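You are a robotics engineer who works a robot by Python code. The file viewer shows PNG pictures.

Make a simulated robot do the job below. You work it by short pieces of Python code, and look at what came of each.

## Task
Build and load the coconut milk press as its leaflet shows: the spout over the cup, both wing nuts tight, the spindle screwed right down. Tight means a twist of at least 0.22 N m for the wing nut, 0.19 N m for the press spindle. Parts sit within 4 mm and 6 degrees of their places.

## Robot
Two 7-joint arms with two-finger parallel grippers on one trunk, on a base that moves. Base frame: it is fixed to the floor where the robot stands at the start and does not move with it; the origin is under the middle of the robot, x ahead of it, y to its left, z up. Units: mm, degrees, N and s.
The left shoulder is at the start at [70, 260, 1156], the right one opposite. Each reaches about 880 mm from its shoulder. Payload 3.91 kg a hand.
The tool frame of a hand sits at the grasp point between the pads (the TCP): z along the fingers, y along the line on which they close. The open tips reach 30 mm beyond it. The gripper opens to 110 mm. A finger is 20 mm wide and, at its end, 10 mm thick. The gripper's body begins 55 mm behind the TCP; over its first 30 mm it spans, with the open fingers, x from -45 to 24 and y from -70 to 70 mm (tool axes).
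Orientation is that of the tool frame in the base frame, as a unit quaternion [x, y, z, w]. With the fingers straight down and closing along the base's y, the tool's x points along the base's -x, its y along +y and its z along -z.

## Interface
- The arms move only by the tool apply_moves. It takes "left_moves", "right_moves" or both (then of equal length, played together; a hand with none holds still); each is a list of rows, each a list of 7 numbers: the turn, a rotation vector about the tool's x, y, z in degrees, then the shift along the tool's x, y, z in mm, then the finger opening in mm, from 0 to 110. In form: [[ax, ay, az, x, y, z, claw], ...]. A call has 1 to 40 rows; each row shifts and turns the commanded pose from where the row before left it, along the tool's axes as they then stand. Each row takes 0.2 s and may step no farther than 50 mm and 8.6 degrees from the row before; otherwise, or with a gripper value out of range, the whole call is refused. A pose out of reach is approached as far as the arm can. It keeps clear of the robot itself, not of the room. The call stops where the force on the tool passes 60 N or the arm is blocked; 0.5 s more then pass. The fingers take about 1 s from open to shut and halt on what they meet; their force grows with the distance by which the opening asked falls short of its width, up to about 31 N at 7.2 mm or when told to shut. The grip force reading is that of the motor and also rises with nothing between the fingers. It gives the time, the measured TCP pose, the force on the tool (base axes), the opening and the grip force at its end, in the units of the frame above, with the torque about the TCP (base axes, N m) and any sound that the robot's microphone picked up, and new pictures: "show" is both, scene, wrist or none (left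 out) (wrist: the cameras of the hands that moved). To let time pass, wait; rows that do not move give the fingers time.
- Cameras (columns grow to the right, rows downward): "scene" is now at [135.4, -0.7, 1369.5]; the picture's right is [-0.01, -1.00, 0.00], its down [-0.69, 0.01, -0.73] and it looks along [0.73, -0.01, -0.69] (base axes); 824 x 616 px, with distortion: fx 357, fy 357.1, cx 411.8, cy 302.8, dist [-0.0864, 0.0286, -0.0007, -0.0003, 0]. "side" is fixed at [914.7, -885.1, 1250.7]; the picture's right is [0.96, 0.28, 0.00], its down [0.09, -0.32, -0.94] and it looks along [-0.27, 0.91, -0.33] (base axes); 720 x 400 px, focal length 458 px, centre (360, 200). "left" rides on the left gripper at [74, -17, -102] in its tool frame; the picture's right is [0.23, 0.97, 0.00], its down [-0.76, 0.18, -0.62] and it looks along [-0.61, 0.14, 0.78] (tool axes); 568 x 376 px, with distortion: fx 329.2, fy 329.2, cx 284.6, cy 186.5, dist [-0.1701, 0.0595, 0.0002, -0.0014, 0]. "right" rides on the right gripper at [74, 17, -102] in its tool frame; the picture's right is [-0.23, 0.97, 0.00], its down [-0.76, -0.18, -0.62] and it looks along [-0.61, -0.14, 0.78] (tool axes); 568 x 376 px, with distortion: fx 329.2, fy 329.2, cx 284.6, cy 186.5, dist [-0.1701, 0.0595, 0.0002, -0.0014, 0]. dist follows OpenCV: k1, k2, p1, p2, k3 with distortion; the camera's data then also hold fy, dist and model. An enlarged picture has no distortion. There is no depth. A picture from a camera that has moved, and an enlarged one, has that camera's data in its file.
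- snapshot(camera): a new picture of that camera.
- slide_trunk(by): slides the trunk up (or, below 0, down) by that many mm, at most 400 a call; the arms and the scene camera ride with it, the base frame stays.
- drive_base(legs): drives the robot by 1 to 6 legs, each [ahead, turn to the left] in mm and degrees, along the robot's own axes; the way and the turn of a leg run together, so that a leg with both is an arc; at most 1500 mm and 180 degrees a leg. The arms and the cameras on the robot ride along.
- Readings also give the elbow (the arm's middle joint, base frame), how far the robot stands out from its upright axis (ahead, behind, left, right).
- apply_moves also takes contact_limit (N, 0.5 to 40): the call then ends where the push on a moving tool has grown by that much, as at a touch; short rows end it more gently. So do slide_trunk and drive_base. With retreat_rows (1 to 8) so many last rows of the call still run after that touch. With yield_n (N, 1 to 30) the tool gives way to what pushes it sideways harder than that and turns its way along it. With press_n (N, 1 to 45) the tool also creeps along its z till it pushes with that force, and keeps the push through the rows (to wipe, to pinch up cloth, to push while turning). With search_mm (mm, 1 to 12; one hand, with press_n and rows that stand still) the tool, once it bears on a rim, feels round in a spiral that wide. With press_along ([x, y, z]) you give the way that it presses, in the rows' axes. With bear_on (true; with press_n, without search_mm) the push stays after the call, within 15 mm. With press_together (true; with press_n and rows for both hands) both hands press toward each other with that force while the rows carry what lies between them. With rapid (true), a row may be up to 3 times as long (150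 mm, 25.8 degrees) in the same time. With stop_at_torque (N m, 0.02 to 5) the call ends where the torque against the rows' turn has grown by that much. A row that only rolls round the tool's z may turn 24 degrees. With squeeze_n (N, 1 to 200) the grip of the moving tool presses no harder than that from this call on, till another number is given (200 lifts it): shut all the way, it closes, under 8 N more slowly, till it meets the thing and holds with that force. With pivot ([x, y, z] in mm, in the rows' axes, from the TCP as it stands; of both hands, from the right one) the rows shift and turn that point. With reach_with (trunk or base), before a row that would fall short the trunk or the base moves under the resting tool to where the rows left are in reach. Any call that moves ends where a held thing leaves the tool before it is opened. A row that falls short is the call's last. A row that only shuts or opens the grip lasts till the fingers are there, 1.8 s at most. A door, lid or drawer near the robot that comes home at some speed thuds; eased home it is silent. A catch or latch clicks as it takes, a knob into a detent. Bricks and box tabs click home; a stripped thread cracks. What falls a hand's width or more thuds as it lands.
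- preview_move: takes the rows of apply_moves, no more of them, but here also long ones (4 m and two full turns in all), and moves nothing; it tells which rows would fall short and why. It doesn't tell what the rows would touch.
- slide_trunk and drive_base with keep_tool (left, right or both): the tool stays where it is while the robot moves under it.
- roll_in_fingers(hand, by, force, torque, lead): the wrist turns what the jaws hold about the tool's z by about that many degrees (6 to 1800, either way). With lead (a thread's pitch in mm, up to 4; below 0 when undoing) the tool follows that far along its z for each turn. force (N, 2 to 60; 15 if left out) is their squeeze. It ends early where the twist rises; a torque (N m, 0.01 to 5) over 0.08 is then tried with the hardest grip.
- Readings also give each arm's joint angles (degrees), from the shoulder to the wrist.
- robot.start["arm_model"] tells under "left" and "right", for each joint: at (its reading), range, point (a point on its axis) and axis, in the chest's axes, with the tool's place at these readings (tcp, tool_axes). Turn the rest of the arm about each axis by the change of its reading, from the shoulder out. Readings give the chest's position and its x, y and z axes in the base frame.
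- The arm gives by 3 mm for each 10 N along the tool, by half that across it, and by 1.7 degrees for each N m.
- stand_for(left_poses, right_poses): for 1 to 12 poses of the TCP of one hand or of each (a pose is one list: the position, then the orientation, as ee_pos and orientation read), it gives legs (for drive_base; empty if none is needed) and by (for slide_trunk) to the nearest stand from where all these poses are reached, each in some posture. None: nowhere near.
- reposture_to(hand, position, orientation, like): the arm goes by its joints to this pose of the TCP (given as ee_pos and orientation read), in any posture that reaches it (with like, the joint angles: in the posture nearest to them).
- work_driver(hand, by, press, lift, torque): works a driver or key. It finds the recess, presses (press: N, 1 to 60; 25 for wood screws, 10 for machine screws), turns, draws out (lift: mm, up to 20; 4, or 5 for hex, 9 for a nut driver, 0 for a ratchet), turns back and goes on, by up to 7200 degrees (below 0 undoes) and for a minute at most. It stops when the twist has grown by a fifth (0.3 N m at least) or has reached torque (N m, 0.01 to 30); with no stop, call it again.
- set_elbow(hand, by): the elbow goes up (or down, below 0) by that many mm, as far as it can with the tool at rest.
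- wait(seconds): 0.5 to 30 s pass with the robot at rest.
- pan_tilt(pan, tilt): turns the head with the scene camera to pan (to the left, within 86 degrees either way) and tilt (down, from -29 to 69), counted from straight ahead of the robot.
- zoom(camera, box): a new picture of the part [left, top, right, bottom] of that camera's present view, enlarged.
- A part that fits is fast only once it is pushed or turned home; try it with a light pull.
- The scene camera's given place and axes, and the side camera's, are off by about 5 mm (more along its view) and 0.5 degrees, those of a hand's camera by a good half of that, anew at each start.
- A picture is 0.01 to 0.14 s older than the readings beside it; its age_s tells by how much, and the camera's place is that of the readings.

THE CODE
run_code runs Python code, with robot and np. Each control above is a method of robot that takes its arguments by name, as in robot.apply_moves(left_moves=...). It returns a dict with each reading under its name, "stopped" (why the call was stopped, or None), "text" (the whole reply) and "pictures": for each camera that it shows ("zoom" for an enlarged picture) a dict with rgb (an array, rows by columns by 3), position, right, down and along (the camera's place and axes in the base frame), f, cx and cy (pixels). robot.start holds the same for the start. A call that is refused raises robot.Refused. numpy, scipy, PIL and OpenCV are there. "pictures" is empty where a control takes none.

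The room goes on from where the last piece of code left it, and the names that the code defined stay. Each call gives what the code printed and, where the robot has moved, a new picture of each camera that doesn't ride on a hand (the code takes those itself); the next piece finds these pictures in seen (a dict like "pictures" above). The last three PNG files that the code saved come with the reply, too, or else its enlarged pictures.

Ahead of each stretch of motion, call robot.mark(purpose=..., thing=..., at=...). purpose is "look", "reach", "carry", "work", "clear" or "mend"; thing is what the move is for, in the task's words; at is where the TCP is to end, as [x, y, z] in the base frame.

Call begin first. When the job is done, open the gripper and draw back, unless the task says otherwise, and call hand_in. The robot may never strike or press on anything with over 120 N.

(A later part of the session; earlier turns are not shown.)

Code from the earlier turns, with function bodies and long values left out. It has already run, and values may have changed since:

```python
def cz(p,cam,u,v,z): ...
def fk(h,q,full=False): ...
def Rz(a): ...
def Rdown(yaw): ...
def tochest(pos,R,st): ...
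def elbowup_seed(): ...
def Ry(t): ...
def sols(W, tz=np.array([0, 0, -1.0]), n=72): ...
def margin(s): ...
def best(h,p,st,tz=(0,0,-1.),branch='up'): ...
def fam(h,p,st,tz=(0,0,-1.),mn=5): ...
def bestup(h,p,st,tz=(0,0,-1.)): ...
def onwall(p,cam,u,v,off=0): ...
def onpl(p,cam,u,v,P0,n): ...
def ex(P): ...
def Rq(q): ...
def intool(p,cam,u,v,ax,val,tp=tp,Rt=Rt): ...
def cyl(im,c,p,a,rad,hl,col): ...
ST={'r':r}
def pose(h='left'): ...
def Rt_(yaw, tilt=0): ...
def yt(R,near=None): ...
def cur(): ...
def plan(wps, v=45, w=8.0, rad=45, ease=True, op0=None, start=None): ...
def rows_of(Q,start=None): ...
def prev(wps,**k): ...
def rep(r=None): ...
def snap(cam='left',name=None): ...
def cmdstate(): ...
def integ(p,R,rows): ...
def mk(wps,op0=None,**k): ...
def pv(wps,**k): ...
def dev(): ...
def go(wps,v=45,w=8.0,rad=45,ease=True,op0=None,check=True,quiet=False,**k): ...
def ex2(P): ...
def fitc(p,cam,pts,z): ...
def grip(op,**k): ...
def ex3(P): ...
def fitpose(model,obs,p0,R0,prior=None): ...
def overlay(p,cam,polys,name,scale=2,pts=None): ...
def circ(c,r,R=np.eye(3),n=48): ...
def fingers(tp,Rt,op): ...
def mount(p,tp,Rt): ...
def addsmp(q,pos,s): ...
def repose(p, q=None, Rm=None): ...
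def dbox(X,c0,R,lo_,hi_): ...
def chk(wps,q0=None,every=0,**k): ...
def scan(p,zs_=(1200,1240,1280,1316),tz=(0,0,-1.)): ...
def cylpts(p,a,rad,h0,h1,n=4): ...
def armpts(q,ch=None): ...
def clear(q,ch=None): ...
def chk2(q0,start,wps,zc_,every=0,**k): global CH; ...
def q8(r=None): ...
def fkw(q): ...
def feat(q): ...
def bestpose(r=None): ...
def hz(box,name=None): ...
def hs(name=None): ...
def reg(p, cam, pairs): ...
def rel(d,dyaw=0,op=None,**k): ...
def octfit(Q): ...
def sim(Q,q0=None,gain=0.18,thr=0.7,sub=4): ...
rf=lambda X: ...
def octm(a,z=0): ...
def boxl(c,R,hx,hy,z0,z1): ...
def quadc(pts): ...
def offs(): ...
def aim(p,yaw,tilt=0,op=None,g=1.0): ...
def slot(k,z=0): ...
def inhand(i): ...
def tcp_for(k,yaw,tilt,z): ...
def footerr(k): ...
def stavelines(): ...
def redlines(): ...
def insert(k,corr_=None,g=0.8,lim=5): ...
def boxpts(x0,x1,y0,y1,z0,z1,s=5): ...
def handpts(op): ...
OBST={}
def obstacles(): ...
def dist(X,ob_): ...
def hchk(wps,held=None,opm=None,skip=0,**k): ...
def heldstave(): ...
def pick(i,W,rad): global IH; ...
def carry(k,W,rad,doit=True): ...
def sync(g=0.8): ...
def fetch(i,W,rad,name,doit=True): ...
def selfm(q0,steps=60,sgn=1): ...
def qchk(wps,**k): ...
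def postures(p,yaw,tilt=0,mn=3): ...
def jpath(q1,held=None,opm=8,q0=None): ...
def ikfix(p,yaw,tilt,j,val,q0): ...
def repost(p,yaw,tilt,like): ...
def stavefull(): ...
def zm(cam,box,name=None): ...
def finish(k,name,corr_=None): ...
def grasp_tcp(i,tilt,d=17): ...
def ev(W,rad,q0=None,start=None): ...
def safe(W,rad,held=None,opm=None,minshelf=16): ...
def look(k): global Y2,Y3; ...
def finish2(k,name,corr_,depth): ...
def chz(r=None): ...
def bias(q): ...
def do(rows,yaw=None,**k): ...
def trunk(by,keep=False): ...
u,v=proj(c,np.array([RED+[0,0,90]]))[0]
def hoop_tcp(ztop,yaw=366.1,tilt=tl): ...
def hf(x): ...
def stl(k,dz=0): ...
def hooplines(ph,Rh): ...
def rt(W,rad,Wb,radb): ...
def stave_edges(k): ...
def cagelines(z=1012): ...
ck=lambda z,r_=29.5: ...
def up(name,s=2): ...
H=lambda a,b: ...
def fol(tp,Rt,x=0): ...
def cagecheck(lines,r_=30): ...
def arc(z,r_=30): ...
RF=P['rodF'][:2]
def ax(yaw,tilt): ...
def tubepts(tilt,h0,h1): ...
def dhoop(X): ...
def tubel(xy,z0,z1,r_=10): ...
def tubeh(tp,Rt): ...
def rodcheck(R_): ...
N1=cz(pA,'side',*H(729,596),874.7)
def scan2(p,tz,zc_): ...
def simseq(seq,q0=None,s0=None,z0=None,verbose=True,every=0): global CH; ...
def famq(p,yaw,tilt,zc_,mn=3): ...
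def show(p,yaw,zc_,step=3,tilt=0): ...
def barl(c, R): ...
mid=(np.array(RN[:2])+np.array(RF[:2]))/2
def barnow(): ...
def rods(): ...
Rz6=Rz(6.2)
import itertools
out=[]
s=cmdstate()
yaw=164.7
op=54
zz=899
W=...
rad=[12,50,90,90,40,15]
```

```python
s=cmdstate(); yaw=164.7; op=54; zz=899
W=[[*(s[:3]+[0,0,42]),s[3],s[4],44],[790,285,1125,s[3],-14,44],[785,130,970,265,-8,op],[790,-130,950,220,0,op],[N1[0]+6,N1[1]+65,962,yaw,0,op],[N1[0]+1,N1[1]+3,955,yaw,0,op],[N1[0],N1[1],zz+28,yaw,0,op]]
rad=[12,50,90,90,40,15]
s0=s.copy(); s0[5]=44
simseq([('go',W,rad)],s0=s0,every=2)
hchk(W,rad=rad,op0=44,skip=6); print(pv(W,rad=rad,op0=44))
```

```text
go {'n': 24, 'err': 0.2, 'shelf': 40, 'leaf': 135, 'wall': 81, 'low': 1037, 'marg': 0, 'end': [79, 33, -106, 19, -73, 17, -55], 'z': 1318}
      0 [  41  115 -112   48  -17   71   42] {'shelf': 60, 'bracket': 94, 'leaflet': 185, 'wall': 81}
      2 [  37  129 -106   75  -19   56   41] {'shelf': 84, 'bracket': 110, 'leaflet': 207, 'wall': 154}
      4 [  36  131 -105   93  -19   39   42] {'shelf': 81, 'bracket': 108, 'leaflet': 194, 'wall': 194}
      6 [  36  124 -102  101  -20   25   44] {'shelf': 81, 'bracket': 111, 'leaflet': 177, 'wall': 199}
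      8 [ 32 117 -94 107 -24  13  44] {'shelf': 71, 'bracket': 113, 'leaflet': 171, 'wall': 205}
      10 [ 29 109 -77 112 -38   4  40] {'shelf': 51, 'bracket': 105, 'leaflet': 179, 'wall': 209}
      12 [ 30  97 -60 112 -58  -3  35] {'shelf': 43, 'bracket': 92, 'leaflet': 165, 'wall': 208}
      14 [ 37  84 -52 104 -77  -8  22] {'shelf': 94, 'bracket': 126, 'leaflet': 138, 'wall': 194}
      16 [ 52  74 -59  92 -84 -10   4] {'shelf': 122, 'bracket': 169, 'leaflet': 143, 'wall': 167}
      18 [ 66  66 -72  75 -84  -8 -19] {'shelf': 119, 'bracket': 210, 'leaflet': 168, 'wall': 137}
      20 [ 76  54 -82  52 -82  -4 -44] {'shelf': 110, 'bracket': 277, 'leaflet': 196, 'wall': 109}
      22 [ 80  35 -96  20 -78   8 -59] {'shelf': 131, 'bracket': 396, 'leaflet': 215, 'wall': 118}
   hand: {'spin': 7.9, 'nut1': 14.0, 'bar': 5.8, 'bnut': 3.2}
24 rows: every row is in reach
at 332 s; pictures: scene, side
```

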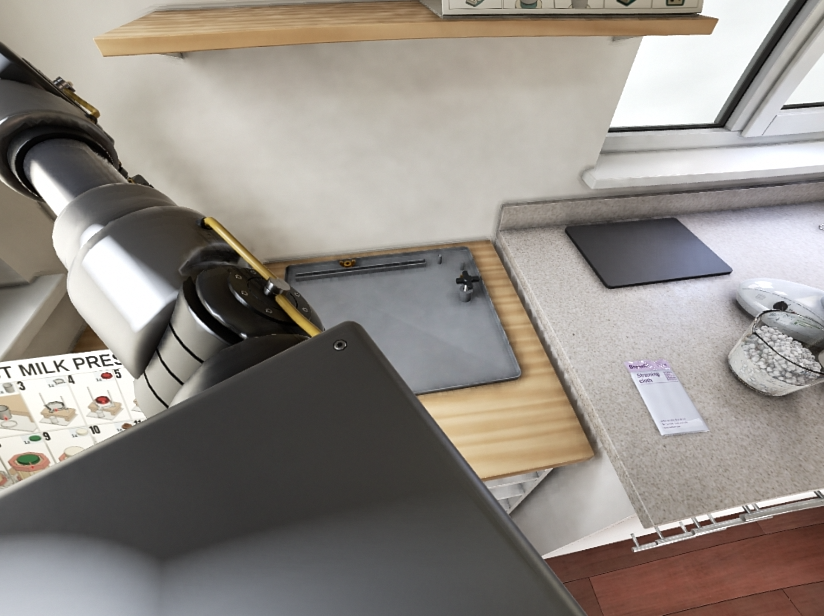

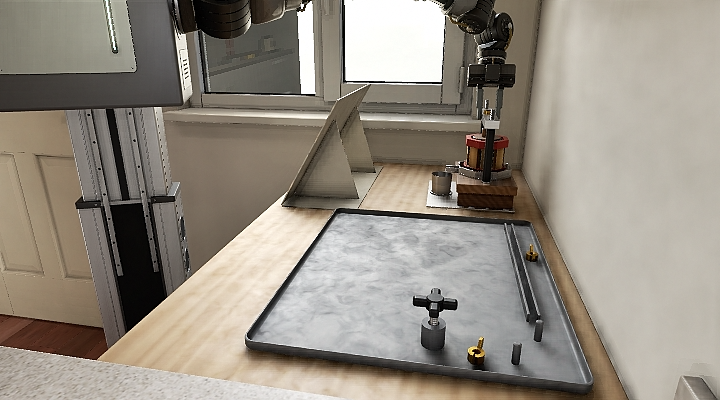

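```python
_plan0=plan
def plan(wps,v=45,w=8.0,rad=45,ease=True,op0=None,start=None):
    if not hasattr(v,'__len__'): return _plan0(wps,v=v,w=w,rad=rad,ease=ease,op0=op0,start=start)
    # v: speed (mm/row) at the start and at each waypoint
    c=np.array(cmdstate() if start is None else start,float)
    if op0 is not None: c[5]=op0
    W=[np.r_[c,v[0]]]+[np.r_[np.array(x,float),vv] for x,vv in zip(wps,v[1:])]; assert len(v)==len(wps)+1
    D=[W[0]]
    for i in range(1,len(W)-1):
        a,b,d=W[i-1],W[i],W[i+1]; r_=rad[i-1] if hasattr(rad,'__len__') else rad
        f1=min(.5,r_/max(np.linalg.norm(b[:3]-a[:3]),1e-6)); f2=min(.5,r_/max(np.linalg.norm(d[:3]-b[:3]),1e-6))
        A=b+(a-b)*f1; B=b+(d-b)*f2; P0=D[-1]
        for t in np.linspace(0,1,15)[1:]: D.append(P0+(A-P0)*t)
        for t in np.linspace(0,1,15)[1:]: D.append((1-t)**2*A+2*t*(1-t)*b+t*t*B)
    P0=D[-1]
    for t in np.linspace(0,1,15)[1:]: D.append(P0+(W[-1]-P0)*t)
    D=np.array(D); dd=np.diff(D,axis=0); vm=(D[1:,6]+D[:-1,6])/2
    s=np.r_[0,np.cumsum(np.maximum(np.maximum(np.linalg.norm(dd[:,:3],axis=1)/vm,np.hypot(dd[:,3],dd[:,4])/w),1e-7))]
    n=int(np.ceil(s[-1])); ss=np.linspace(0,s[-1],n+1)[1:]
    return np.stack([np.interp(ss,s,D[:,k]) for k in range(6)],1)
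def look_path(W,rad,v,held=None,opm=None,op0=None,skip=0,every=0):
    s0=cmdstate()
    if op0 is not None: s0[5]=op0
    res,q,s_,z=simseq([('go',W,rad,dict(v=v))],s0=s0,every=every); hchk(W,rad=rad,v=v,op0=op0,held=held,opm=opm,skip=skip); print(pv(W,rad=rad,v=v,op0=op0)); return q,s_
W=[[*(s[:3]+[0,0,48]),s[3],s[4],44],[790,285,1130,s[3],-14,44],[785,130,970,265,-8,op],[800,-130,950,220,0,op],[N1[0]+24,N1[1]+70,962,yaw,0,op],[N1[0]+3,N1[1]+2,955,yaw,0,op],[N1[0],N1[1],zz+28,yaw,0,op]]
rad=[12,50,90,90,40,15]; V=[12,20,45,48,48,35,16,9]
look_path(W,rad,V,op0=44,skip=6)
```

```text
go {'n': 29, 'err': 0.2, 'shelf': 38, 'leaf': 135, 'wall': 81, 'low': 1036, 'marg': 0, 'end': [80, 34, -108, 23, -72, 18, -52], 'z': 1318}
   hand: {'spin': 22.4, 'nut1': 14.0, 'bar': 4.4, 'bnut': 7.3}
29 rows: every row is in reach
at 332 s; pictures: scene, side
```

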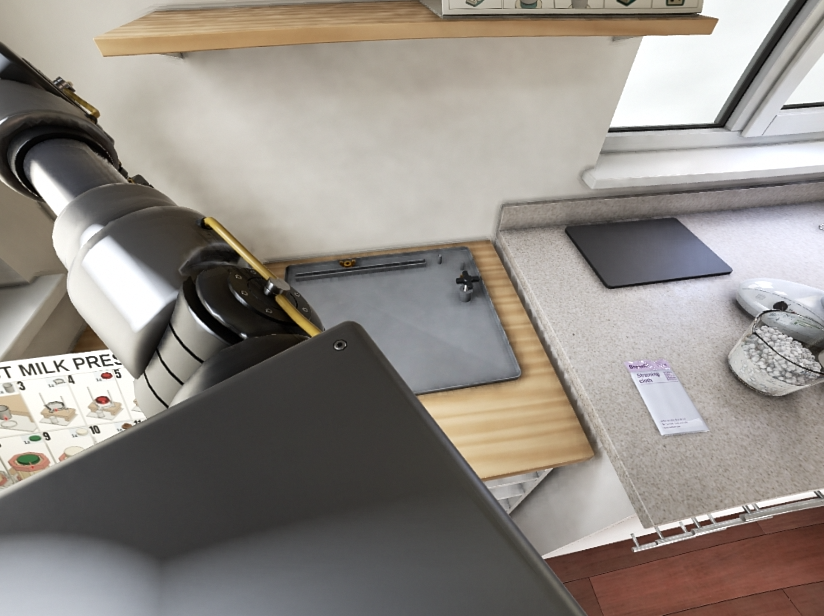

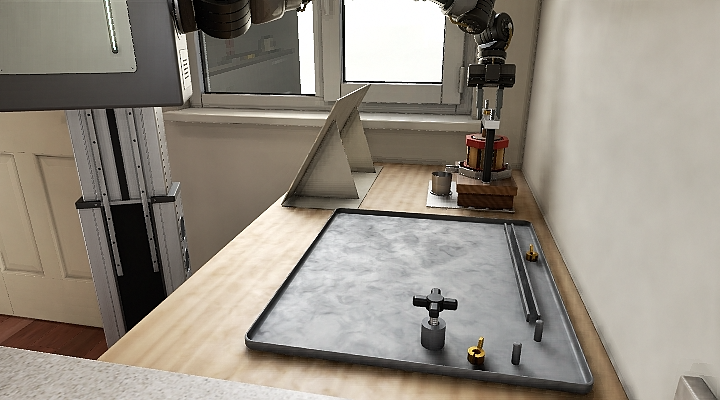

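```python
robot.mark(purpose='clear',thing='cross bar',at=[float(x) for x in s[:3]+[0,0,48]])
grip(54)
for w_ in W: w_[5]=54
robot.mark(purpose='reach',thing='wing nut',at=[float(N1[0]),float(N1[1]),899.])
r=go(W,v=V,rad=rad)
tp,Rt=bestpose(); print(tp)
def nutl(b,R):
    # b: centre of the base; wings along R's x
    w=[np.array([b+R@[s_*x,y,z] for x,y,z in [(21.2,2,11),(21.2,2,21.4),(21.2,-2,21.4),(21.2,-2,11),(21.2,2,11)]]) for s_ in (1,-1)]
    return [circ(b+R@[0,0,12],10.3,R),circ(b+R@[0,0,12],5.3,R),circ(b,10.3,R)]+w
p=hz([190,40,440,205])
overlay(p,'left',nutl(np.r_[N1[:2],863],Rz(74.7))+fingers(np.r_[N1[:2],899],Rt_(yaw,0),54),'a.png',2)
ps=zm('side',[u-36,v-38,u+45,v+7],'b.png')
ps=zm('side',[476-40,352-28,476+40,352+17],'c.png')
```

```text
stop: None | tcp [ 893.9  307.4 1090. ] yaw 276.17 tilt -18.17 roll 0.08 open 54.1 grip 0.0 F [-0.1, 0.2, 0.6] M [-0.01, 0.01, -0.03]
   q [44.6, 113.7, -114.9, 48.3, -17.2, 68.8, 41.8] elbow [661.3, 203.5, 1397.8] chest z 1318.3 t 333.8
   >> left joints allow a turn about the tool's z of: [260.0, -170.0]
stop: None | tcp [ 914.6 -376.9  929.7] yaw 164.60 tilt 0.26 roll 0.20 open 54.1 grip 0.0 F [-0.7, 0.1, -0.2] M [0.05, 0.03, 0.02]
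   q [81.0, 36.6, -108.9, 29.9, -70.7, 17.0, -48.2] elbow [732.2, -232.9, 1255.2] chest z 1317.1 t 340.1
   >> left joints allow a turn about the tool's z of: [150.0, -230.0]
   meas-cmd [-3.56 -0.14  2.7 ] [-0.26, -0.2, -0.1] right [156.3, -520.6, 1364.0]
[ 914.81 -377.1   929.74]
at 340 s; pictures: scene, side, a.png, b.png, c.png
```

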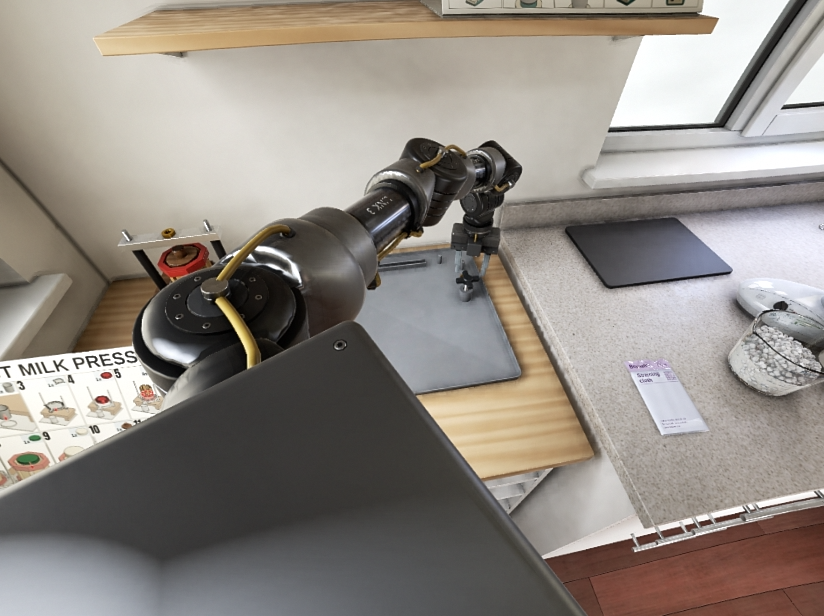

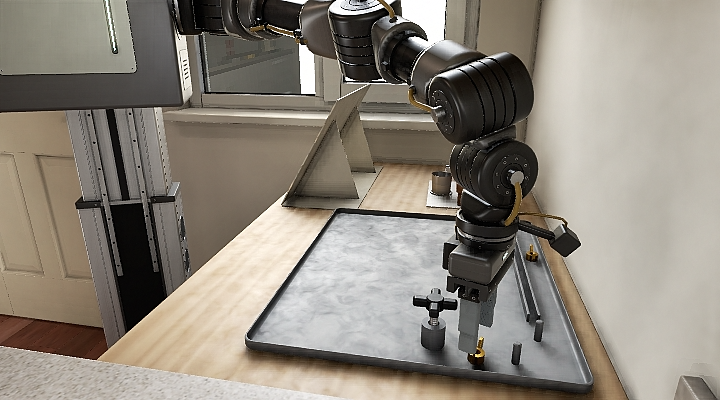

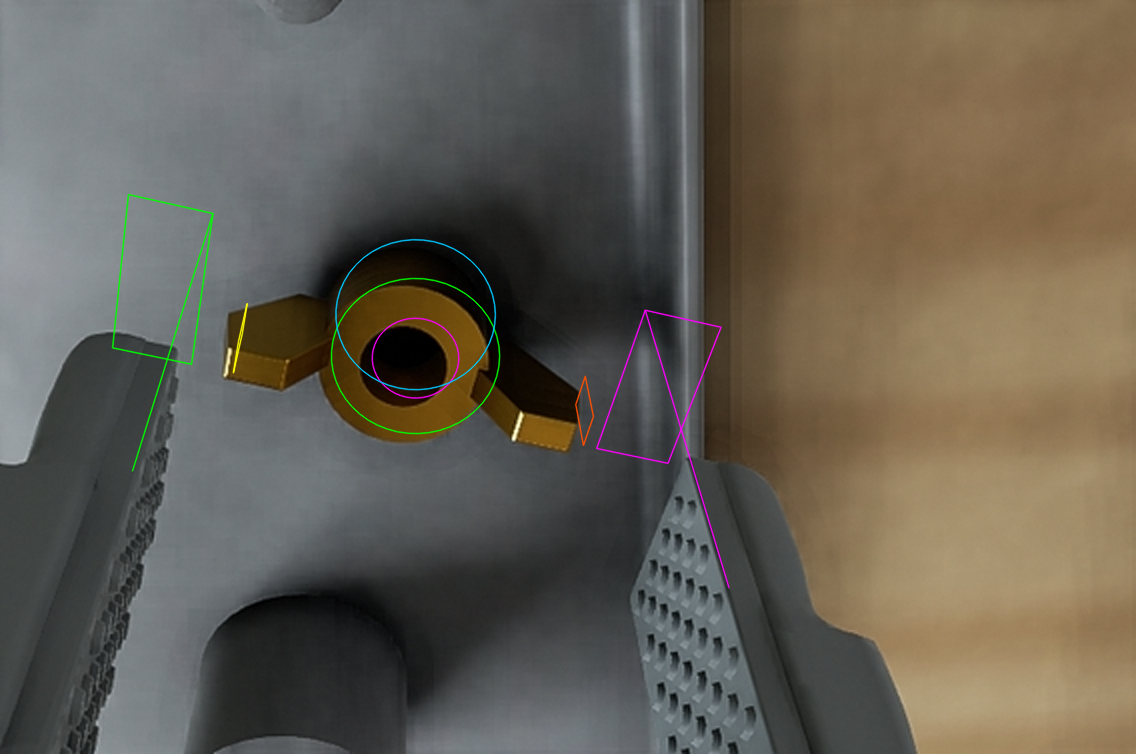

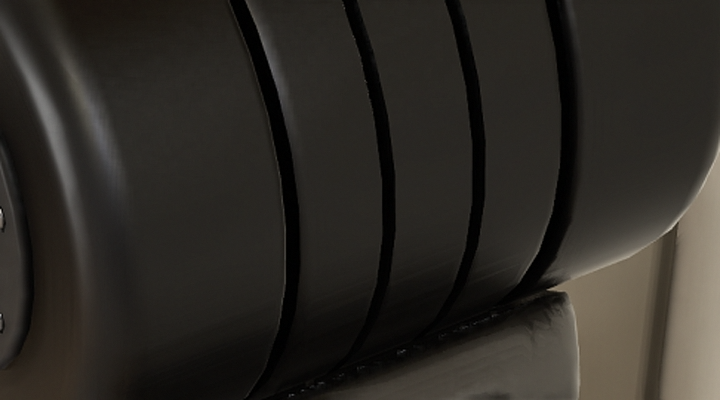

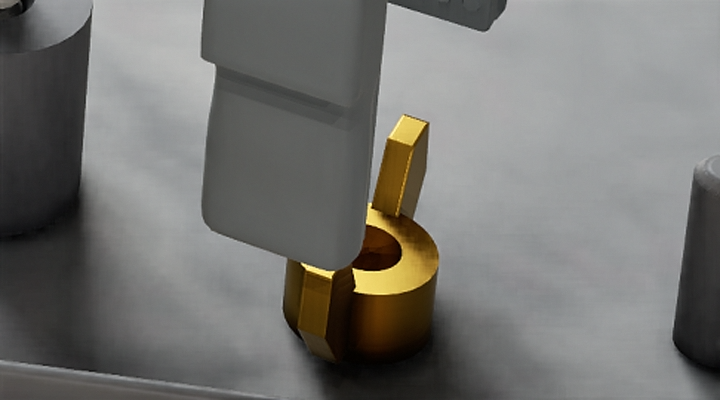

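```python
print(OBST['rim'],OBST['traytop'])
H2=lambda a,b:((a+.5)/2-.5,(b+.5)/2-.5)
bc=cz(p,'left',*H2(403,366.5),875); print('bore',bc)
wl=[cz(p,'left',*H2(*a),884.4) for a in [(231,347),(289,360),(283,389),(224,378)]]; wr=[cz(p,'left',*H2(*a),884.4) for a in [(519,412),(576,421),(567,451),(511,440)]]
print(np.array(wl),np.array(wr)); a=np.mean(wl,0); b=np.mean(wr,0); print((a+b)/2,np.degrees(np.arctan2(*(a-b)[[1,0]])))
for uu,z_ in [(640,863),(640,865),(690,872),(690,875),(704,872),(704,875)]: print(uu,z_,cz(p,'left',*H2(uu,300),z_))
ps=zm('side',[476-45,380-25,476+45,380+20],'c.png')
```

```text
('box', array([ 586, -102,  869]), array([[ 1.  , -0.09,  0.  ],
       [ 0.09,  1.  ,  0.  ],
       [ 0.  ,  0.  ,  1.  ]]), array([  -2, -300,   -6]), array([  2, 170,   7])) ('box', array([ 800, -150,  860]), array([[ 1.  , -0.09,  0.  ],
       [ 0.09,  1.  ,  0.  ],
       [ 0.  ,  0.  ,  1.  ]]), array([-300, -300,   -6]), array([300, 300,   3]))
bore [ 917.14 -375.24  875.  ]
[[ 924.97 -355.95  884.4 ]
 [ 923.1  -362.43  884.4 ]
 [ 919.45 -361.37  884.4 ]
 [ 921.13 -354.66  884.4 ]] [[ 915.36 -388.98  884.4 ]
 [ 913.9  -395.76  884.4 ]
 [ 909.89 -394.79  884.4 ]
 [ 911.65 -388.03  884.4 ]]
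[ 917.43 -375.25  884.4 ] 74.12921474301312
640 863 [ 919.33 -405.68  863.  ]
640 865 [ 920.22 -405.38  865.  ]
690 872 [ 923.09 -410.41  872.  ]
690 875 [ 924.42 -409.85  875.  ]
704 872 [ 923.02 -412.11  872.  ]
704 875 [ 924.36 -411.52  875.  ]
at 340 s; pictures: c.png
```

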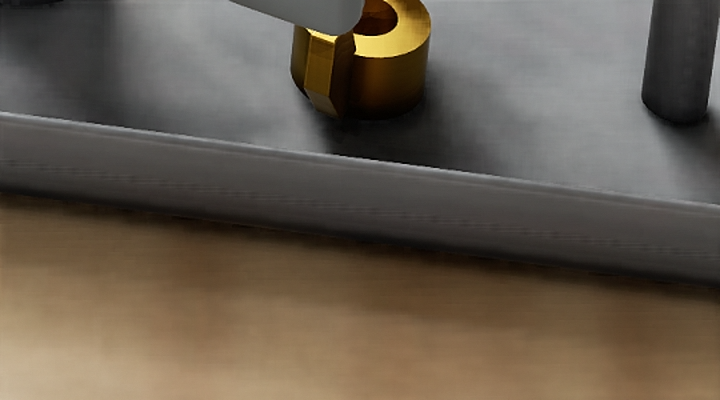

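```python
N1=np.array([917.3,-375.25,875.]); 
tgt=np.r_[N1[:2],906.3]
a_=aim(tgt,164.3,0,49,g=0.9)
W=[[a_[0],a_[1],cmdstate()[2]-8,164.3,0,49],a_]
r=go(W,v=[6,5,4],rad=3,contact_limit=3)
tp,Rt=bestpose(); print(tp)
p=hz([190,80,440,245])
overlay(p,'left',nutl(np.r_[N1[:2],863],Rz(74.1))+fingers(tp,Rt,49),'a.png',2)
bc=None
ps=zm('side',[476-45,362-25,476+45,362+25],'c.png')
```

```text
stop: None | tcp [ 918.1 -376.1  906.4] yaw 164.26 tilt 0.13 roll 0.10 open 48.9 grip 0.0 F [0.4, -0.2, 0.0] M [0.01, -0.02, 0.0]
   q [78.2, 33.4, -113.0, 23.3, -67.6, 22.4, -49.6] elbow [720.3, -249.3, 1240.3] chest z 1317.1 t 341.7
   >> left joints allow a turn about the tool's z of: [150.0, -220.0]
   meas-cmd [-2.03 -1.05  2.49] [-0.13, -0.1, -0.04] right [156.2, -520.4, 1364.1]
[ 917.36 -375.33  906.68]
at 342 s; pictures: scene, side, a.png, c.png
```

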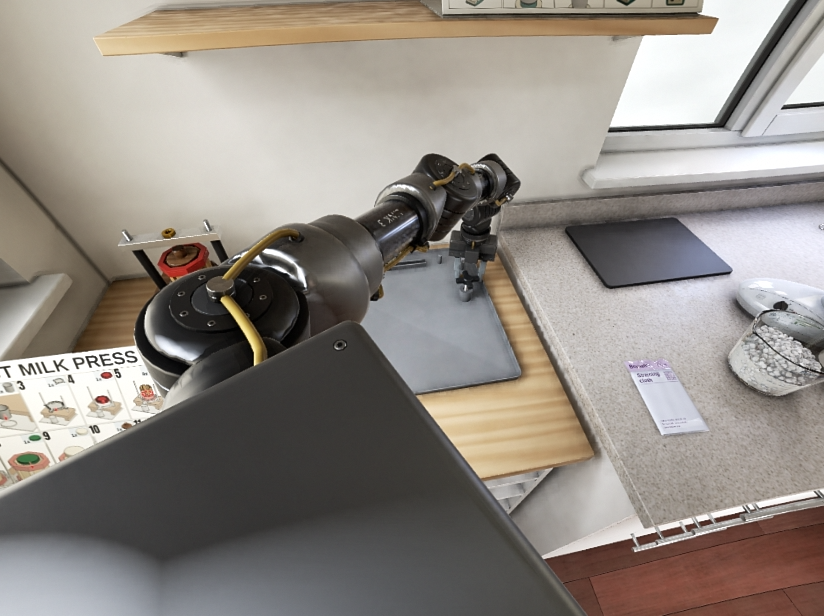

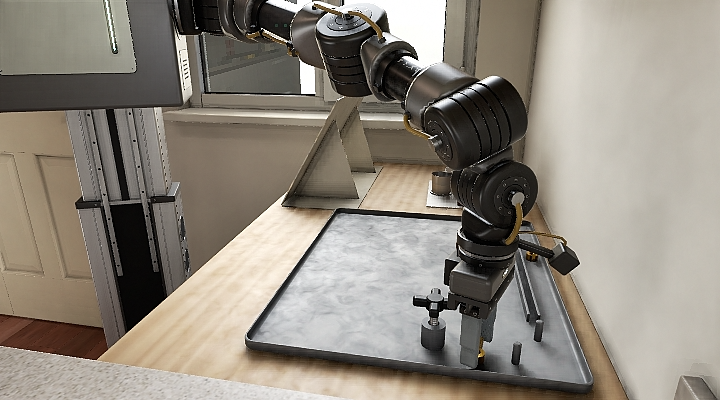

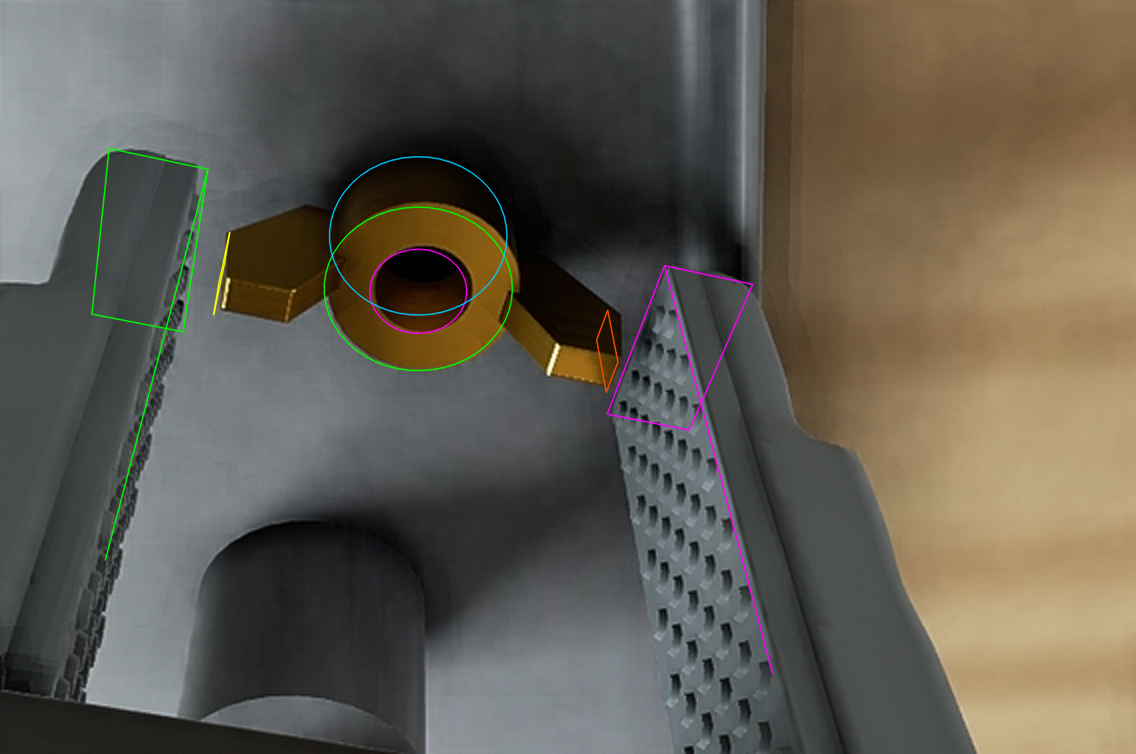

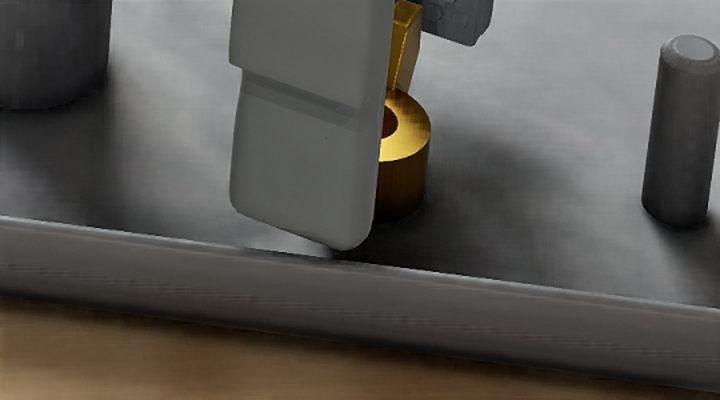

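```python
s=cmdstate()
Q=np.array([rel([0.3,0.2,-0.3],0,45.8),rel([0.5,0.25,-0.8],0,45.8),rel([0.5,0.25,-2.6],0,45.8),rel([0.5,0.25,-4.4],0,45.8)])
r=do(rows_of(Q,ST['cmd']),yaw=164.3,contact_limit=3); rep()
if not r['stopped']:
    r=grip(0,squeeze_n=200)
tp,Rt=bestpose(); print(tp)
p=hz([190,80,440,245])
overlay(p,'left',nutl(np.r_[tp[:2],863],Rz(74.1))+fingers(tp,Rt,r['left_opening']),'a.png',2)
ps=zm('side',[476-45,362-25,476+45,362+25],'c.png')
```

```text
stop: None | tcp [ 917.9 -375.6  902.8] yaw 164.26 tilt 0.13 roll 0.10 open 45.9 grip 0.2 F [0.1, 0.2, -0.5] M [0.01, 0.02, -0.01]
   q [77.6, 32.4, -114.9, 21.5, -66.7, 24.5, -49.4] elbow [718.2, -253.1, 1232.1] chest z 1317.1 t 342.8
   >> left joints allow a turn about the tool's z of: [150.0, -220.0]
stop: None | tcp [ 918.1 -376.3  903. ] yaw 164.26 tilt 0.00 roll 0.00 open 42.4 grip 31.3 F [-0.5, 0.0, 0.2] M [0.0, 0.0, 0.01]
   q [77.6, 31.7, -116.6, 20.5, -66.2, 26.1, -49.1] elbow [717.3, -255.0, 1229.7] chest z 1317.1 t 343.7
   >> left joints allow a turn about the tool's z of: [150.0, -220.0]
[ 918.66 -376.1   902.42]
at 344 s; pictures: scene, side, a.png, c.png
```

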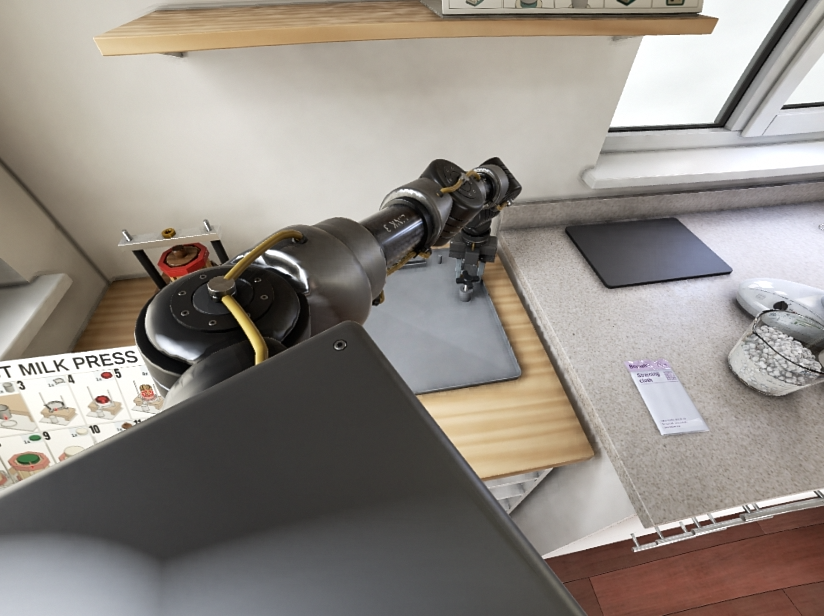

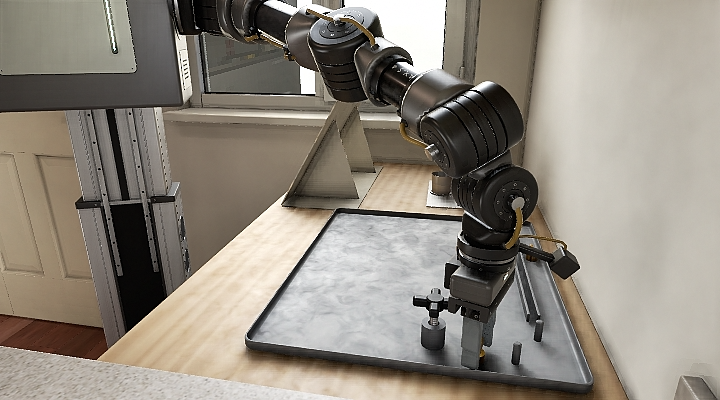

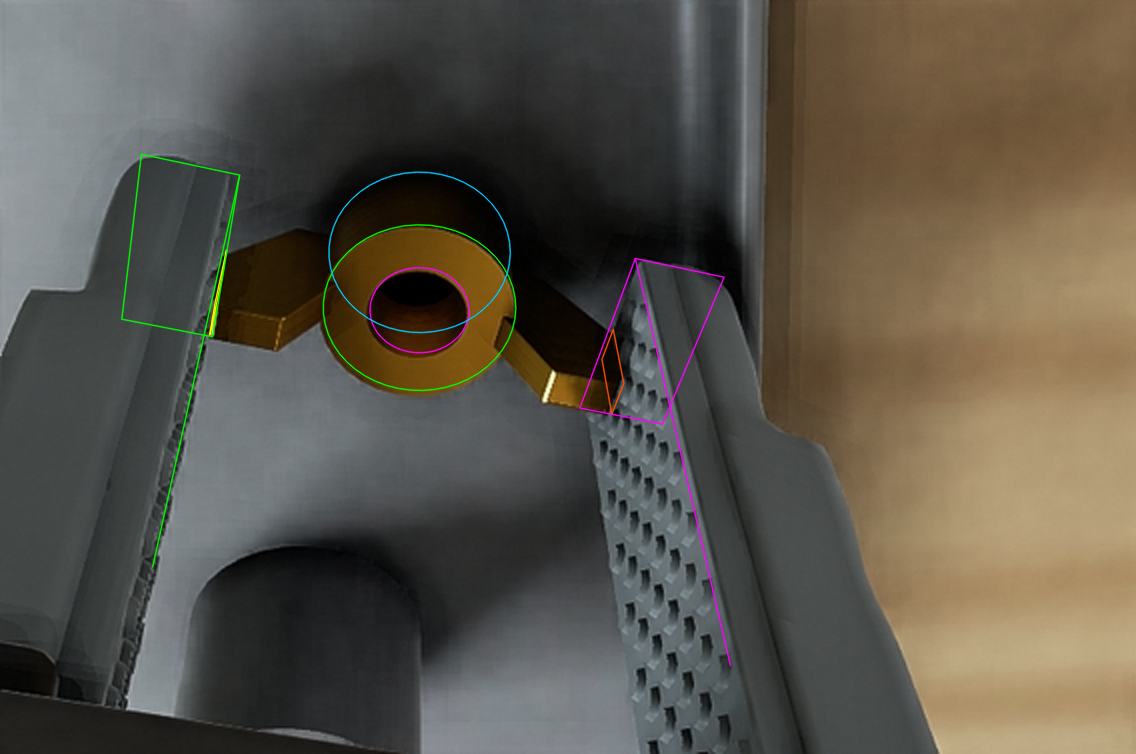

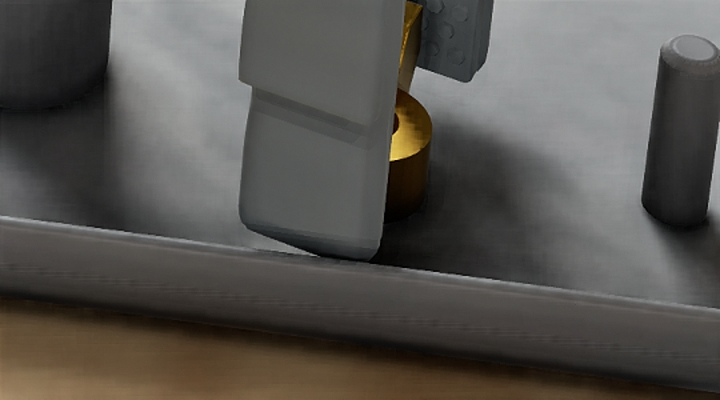

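```python
tp,Rt=bestpose(); NZ=tp[2]-863; print(NZ)
OBST.pop('nut1',None)
heldn=np.concatenate([cylpts(np.zeros(3),np.array([0,0,1.]),10.3,NZ-12,NZ)])
s=cmdstate()
for y1,y2,y3 in [(215,290,350),(235,320,360),(200,260,340)]:
  for x2,yy,z2 in [(785,140,985),(770,170,990)]:
    W=[[*(s[:3]+[0,1,45]),164.3,0,0],[N1[0]+18,N1[1]+75,965,172,0,0],[800,-130,960,y1,0,0],[x2,yy,z2,y2,0,0],[790,360,1148,y3,0,0],[RF[0]-25,RF[1]-2,1155,366,0,0],[RF[0],RF[1],1153,366.2,0,0]]
    rad=[15,40,90,80,45,8]; V=[10,22,40,48,48,35,16,9]
    print(y1,y2,y3,x2); q,s_=look_path(W,rad,V,held=heldn,opm=42.4,skip=3)
```

```text
39.43733022465301
215 290 350 785
go {'n': 33, 'err': 0.2, 'shelf': 29, 'leaf': 142, 'wall': 84, 'low': 1020, 'marg': 12, 'end': [33, 107, -111, 26, -49, 73, 102], 'z': 1317}
   hand: {'spin': 20.0, 'traytop': 12.0, 'held-spin': 20.8, 'held-traytop': 2.6, 'held-rodF': 13.4}
33 rows: every row is in reach
215 290 350 770
go {'n': 33, 'err': 0.2, 'shelf': 29, 'leaf': 142, 'wall': 84, 'low': 1020, 'marg': 12, 'end': [33, 107, -111, 26, -49, 73, 102], 'z': 1317}
   hand: {'spin': 20.0, 'traytop': 12.0, 'held-spin': 20.8, 'held-traytop': 2.6, 'held-rodF': 13.4}
33 rows: every row is in reach
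235 320 360 785
go {'n': 35, 'err': 0.2, 'shelf': 29, 'leaf': 142, 'wall': 84, 'low': 1020, 'marg': 11, 'end': [33, 107, -111, 27, -49, 72, 102], 'z': 1317}
   hand: {'spin': 20.1, 'traytop': 12.1, 'held-spin': 20.8, 'held-traytop': 2.7, 'held-rodF': 13.4}
35 rows: every row is in reach
235 320 360 770
go {'n': 35, 'err': 0.2, 'shelf': 29, 'leaf': 142, 'wall': 84, 'low': 1020, 'marg': 12, 'end': [33, 107, -111, 27, -49, 72, 102], 'z': 1317}
   hand: {'spin': 20.1, 'traytop': 12.0, 'held-spin': 20.8, 'held-traytop': 2.6, 'held-rodF': 13.4}
35 rows: every row is in reach
200 260 340 785
go {'n': 34, 'err': 0.2, 'shelf': 29, 'leaf': 141, 'wall': 84, 'low': 1020, 'marg': 12, 'end': [33, 107, -111, 26, -49, 73, 101], 'z': 1317}
   hand: {'spin': 20.1, 'traytop': 11.9, 'held-spin': 20.8, 'held-traytop': 2.5, 'held-rodF': 13.4}
34 rows: every row is in reach
200 260 340 770
go {'n': 34, 'err': 0.2, 'shelf': 29, 'leaf': 141, 'wall': 84, 'low': 1020, 'marg': 12, 'end': [33, 107, -111, 26, -49, 73, 101], 'z': 1317}
   hand: {'spin': 20.1, 'traytop': 11.9, 'held-spin': 20.8, 'held-traytop': 2.5, 'held-rodF': 13.4}
34 rows: every row is in reach
at 344 s; pictures: scene, side
```

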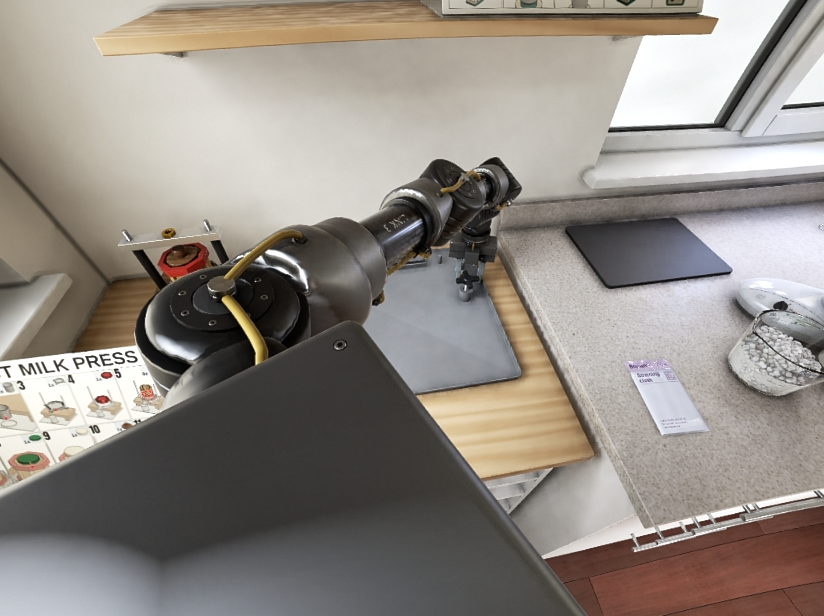

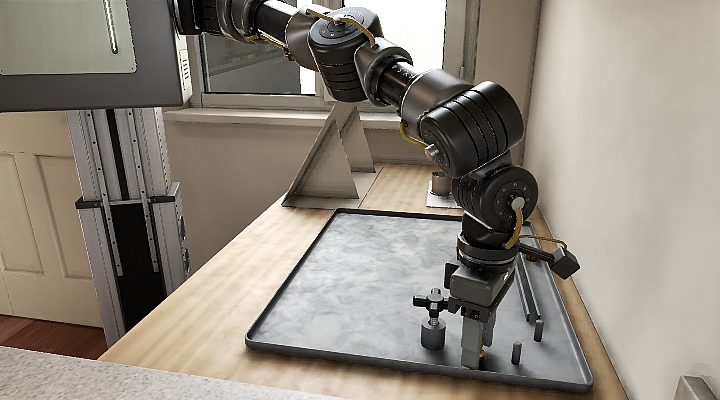

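```python
W=[[*(s[:3]+[0,1,45]),164.3,0,0],[N1[0]+18,N1[1]+75,965,172,0,0],[800,-130,960,215,0,0],[785,140,985,290,0,0],[790,360,1148,350,0,0],[RF[0]-25,RF[1]-2,1153,366,0,0],[RF[0],RF[1],1151,366.2,0,0]]
q,s_=look_path(W,rad,V,held=heldn,opm=42.4,skip=3,every=2)
```

```text
go {'n': 33, 'err': 0.2, 'shelf': 30, 'leaf': 142, 'wall': 84, 'low': 1020, 'marg': 12, 'end': [34, 107, -111, 26, -49, 73, 102], 'z': 1317}
      0 [  79   33 -118   25  -66   26  -47] {'shelf': 145, 'bracket': 402, 'leaflet': 214, 'wall': 119}
      2 [  84   39 -115   35  -69   20  -45] {'shelf': 108, 'bracket': 373, 'leaflet': 213, 'wall': 118}
      4 [  87   50 -111   49  -71   13  -37] {'shelf': 74, 'bracket': 305, 'leaflet': 206, 'wall': 106}
      6 [  88   65 -106   75  -72    4  -15] {'shelf': 61, 'bracket': 213, 'leaflet': 191, 'wall': 136}
      8 [  87   77 -106   95  -72   -2    8] {'shelf': 60, 'bracket': 144, 'leaflet': 169, 'wall': 172}
      10 [  87   87 -107  106  -71   -5   25] {'shelf': 63, 'bracket': 107, 'leaflet': 153, 'wall': 194}
      12 [  86   96 -106  111  -72   -7   36] {'shelf': 72, 'bracket': 104, 'leaflet': 143, 'wall': 202}
      14 [  84  105 -104  112  -71   -6   44] {'shelf': 87, 'bracket': 124, 'leaflet': 143, 'wall': 203}
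      16 [  81  112 -103  110  -69   -4   51] {'shelf': 110, 'bracket': 145, 'leaflet': 149, 'wall': 203}
      18 [  78  119 -102  108  -67   -1   58] {'shelf': 119, 'bracket': 134, 'leaflet': 155, 'wall': 203}
      20 [ 75 124 -99 103 -67   4  64] {'shelf': 105, 'bracket': 109, 'leaflet': 165, 'wall': 204}
      22 [ 69 129 -95  97 -68  10  71] {'shelf': 77, 'bracket': 90, 'leaflet': 177, 'wall': 199}
      24 [ 63 132 -92  87 -69  19  76] {'shelf': 60, 'bracket': 83, 'leaflet': 188, 'wall': 194}
      26 [ 56 132 -91  74 -69  28  80] {'shelf': 65, 'bracket': 85, 'leaflet': 196, 'wall': 186}
      28 [ 47 123 -95  52 -69  43  84] {'shelf': 76, 'bracket': 85, 'leaflet': 193, 'wall': 148}
      30 [  37  112 -104   33  -62   62   91] {'shelf': 35, 'bracket': 68, 'leaflet': 184, 'wall': 109}
      32 [  34  107 -111   26  -49   73  102] {'shelf': 31, 'bracket': 62, 'leaflet': 177, 'wall': 84}
   hand: {'spin': 20.0, 'traytop': 12.0, 'held-spin': 20.8, 'held-traytop': 2.6, 'held-rodF': 11.4}
33 rows: every row is in reach
at 344 s; pictures: scene, side
```

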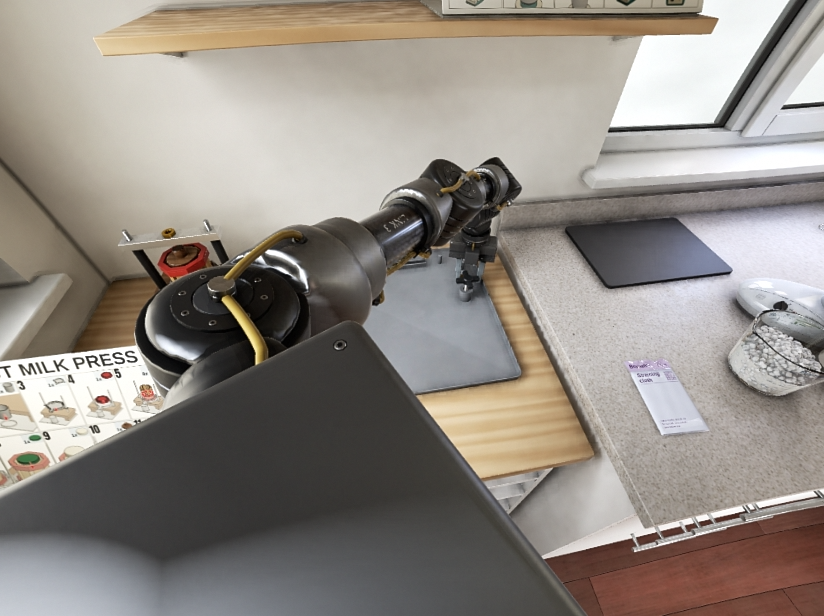

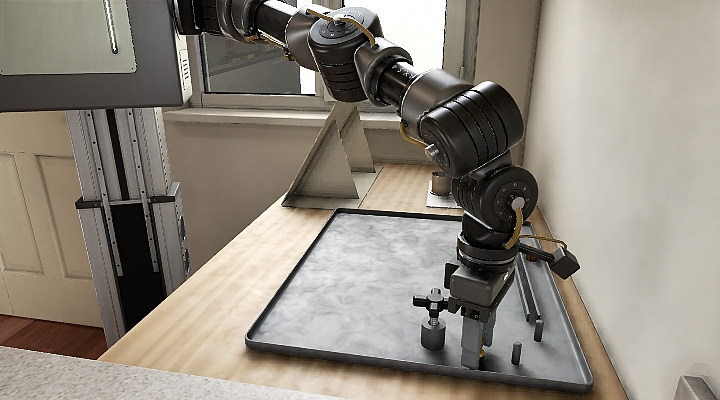

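```python
robot.mark(purpose='carry',thing='wing nut',at=[float(RF[0]),float(RF[1]),float(1098+NZ)])
r=go(W,v=V,rad=rad)
tp,Rt=bestpose(); print(tp,{k:int(x) for k,x in clear(r['left_joint angles']).items()})
def nutnow():
    tp,Rt=bestpose(); return tp+Rt@[0,0,NZ], Rt@np.array([[0,1,0],[1,0,0],[0,0,-1.]])
def rodl(c): return [circ(np.r_[c[:2],1100.6],4,np.eye(3)),circ(np.r_[c[:2],1077],6,np.eye(3))]
b,Rn=nutnow()
p=hz([190,20,440,245])
overlay(p,'left',nutl(b,Rn)+rodl(RF),'a.png',2)
ps=zm('side',[u-25,v-48,u+29,v-18]); overlay(ps,'side',nutl(b,Rn)+rodl(RF),'b.png',2)
```

```text
stop: None | tcp [ 886.5  383.2 1150.4] yaw 366.07 tilt 0.23 roll -0.10 open 42.4 grip 31.2 F [0.2, 0.9, -0.1] M [0.01, -0.01, -0.04]
   q [34.5, 105.8, -112.9, 23.3, -51.6, 74.3, 99.0] elbow [697.9, 170.2, 1372.0] chest z 1317.3 t 350.9
   >> left joints allow a turn about the tool's z of: [350.0, -70.0]
   meas-cmd [-1.99 -0.38 -0.6 ] [-0.13, 0.22, -0.13] right [156.4, -520.3, 1364.1]
[ 887.14  383.44 1150.69] {'shelf': 33, 'bracket': 62, 'leaflet': 173, 'wall': 84}
at 351 s; pictures: scene, side, a.png, b.png
```

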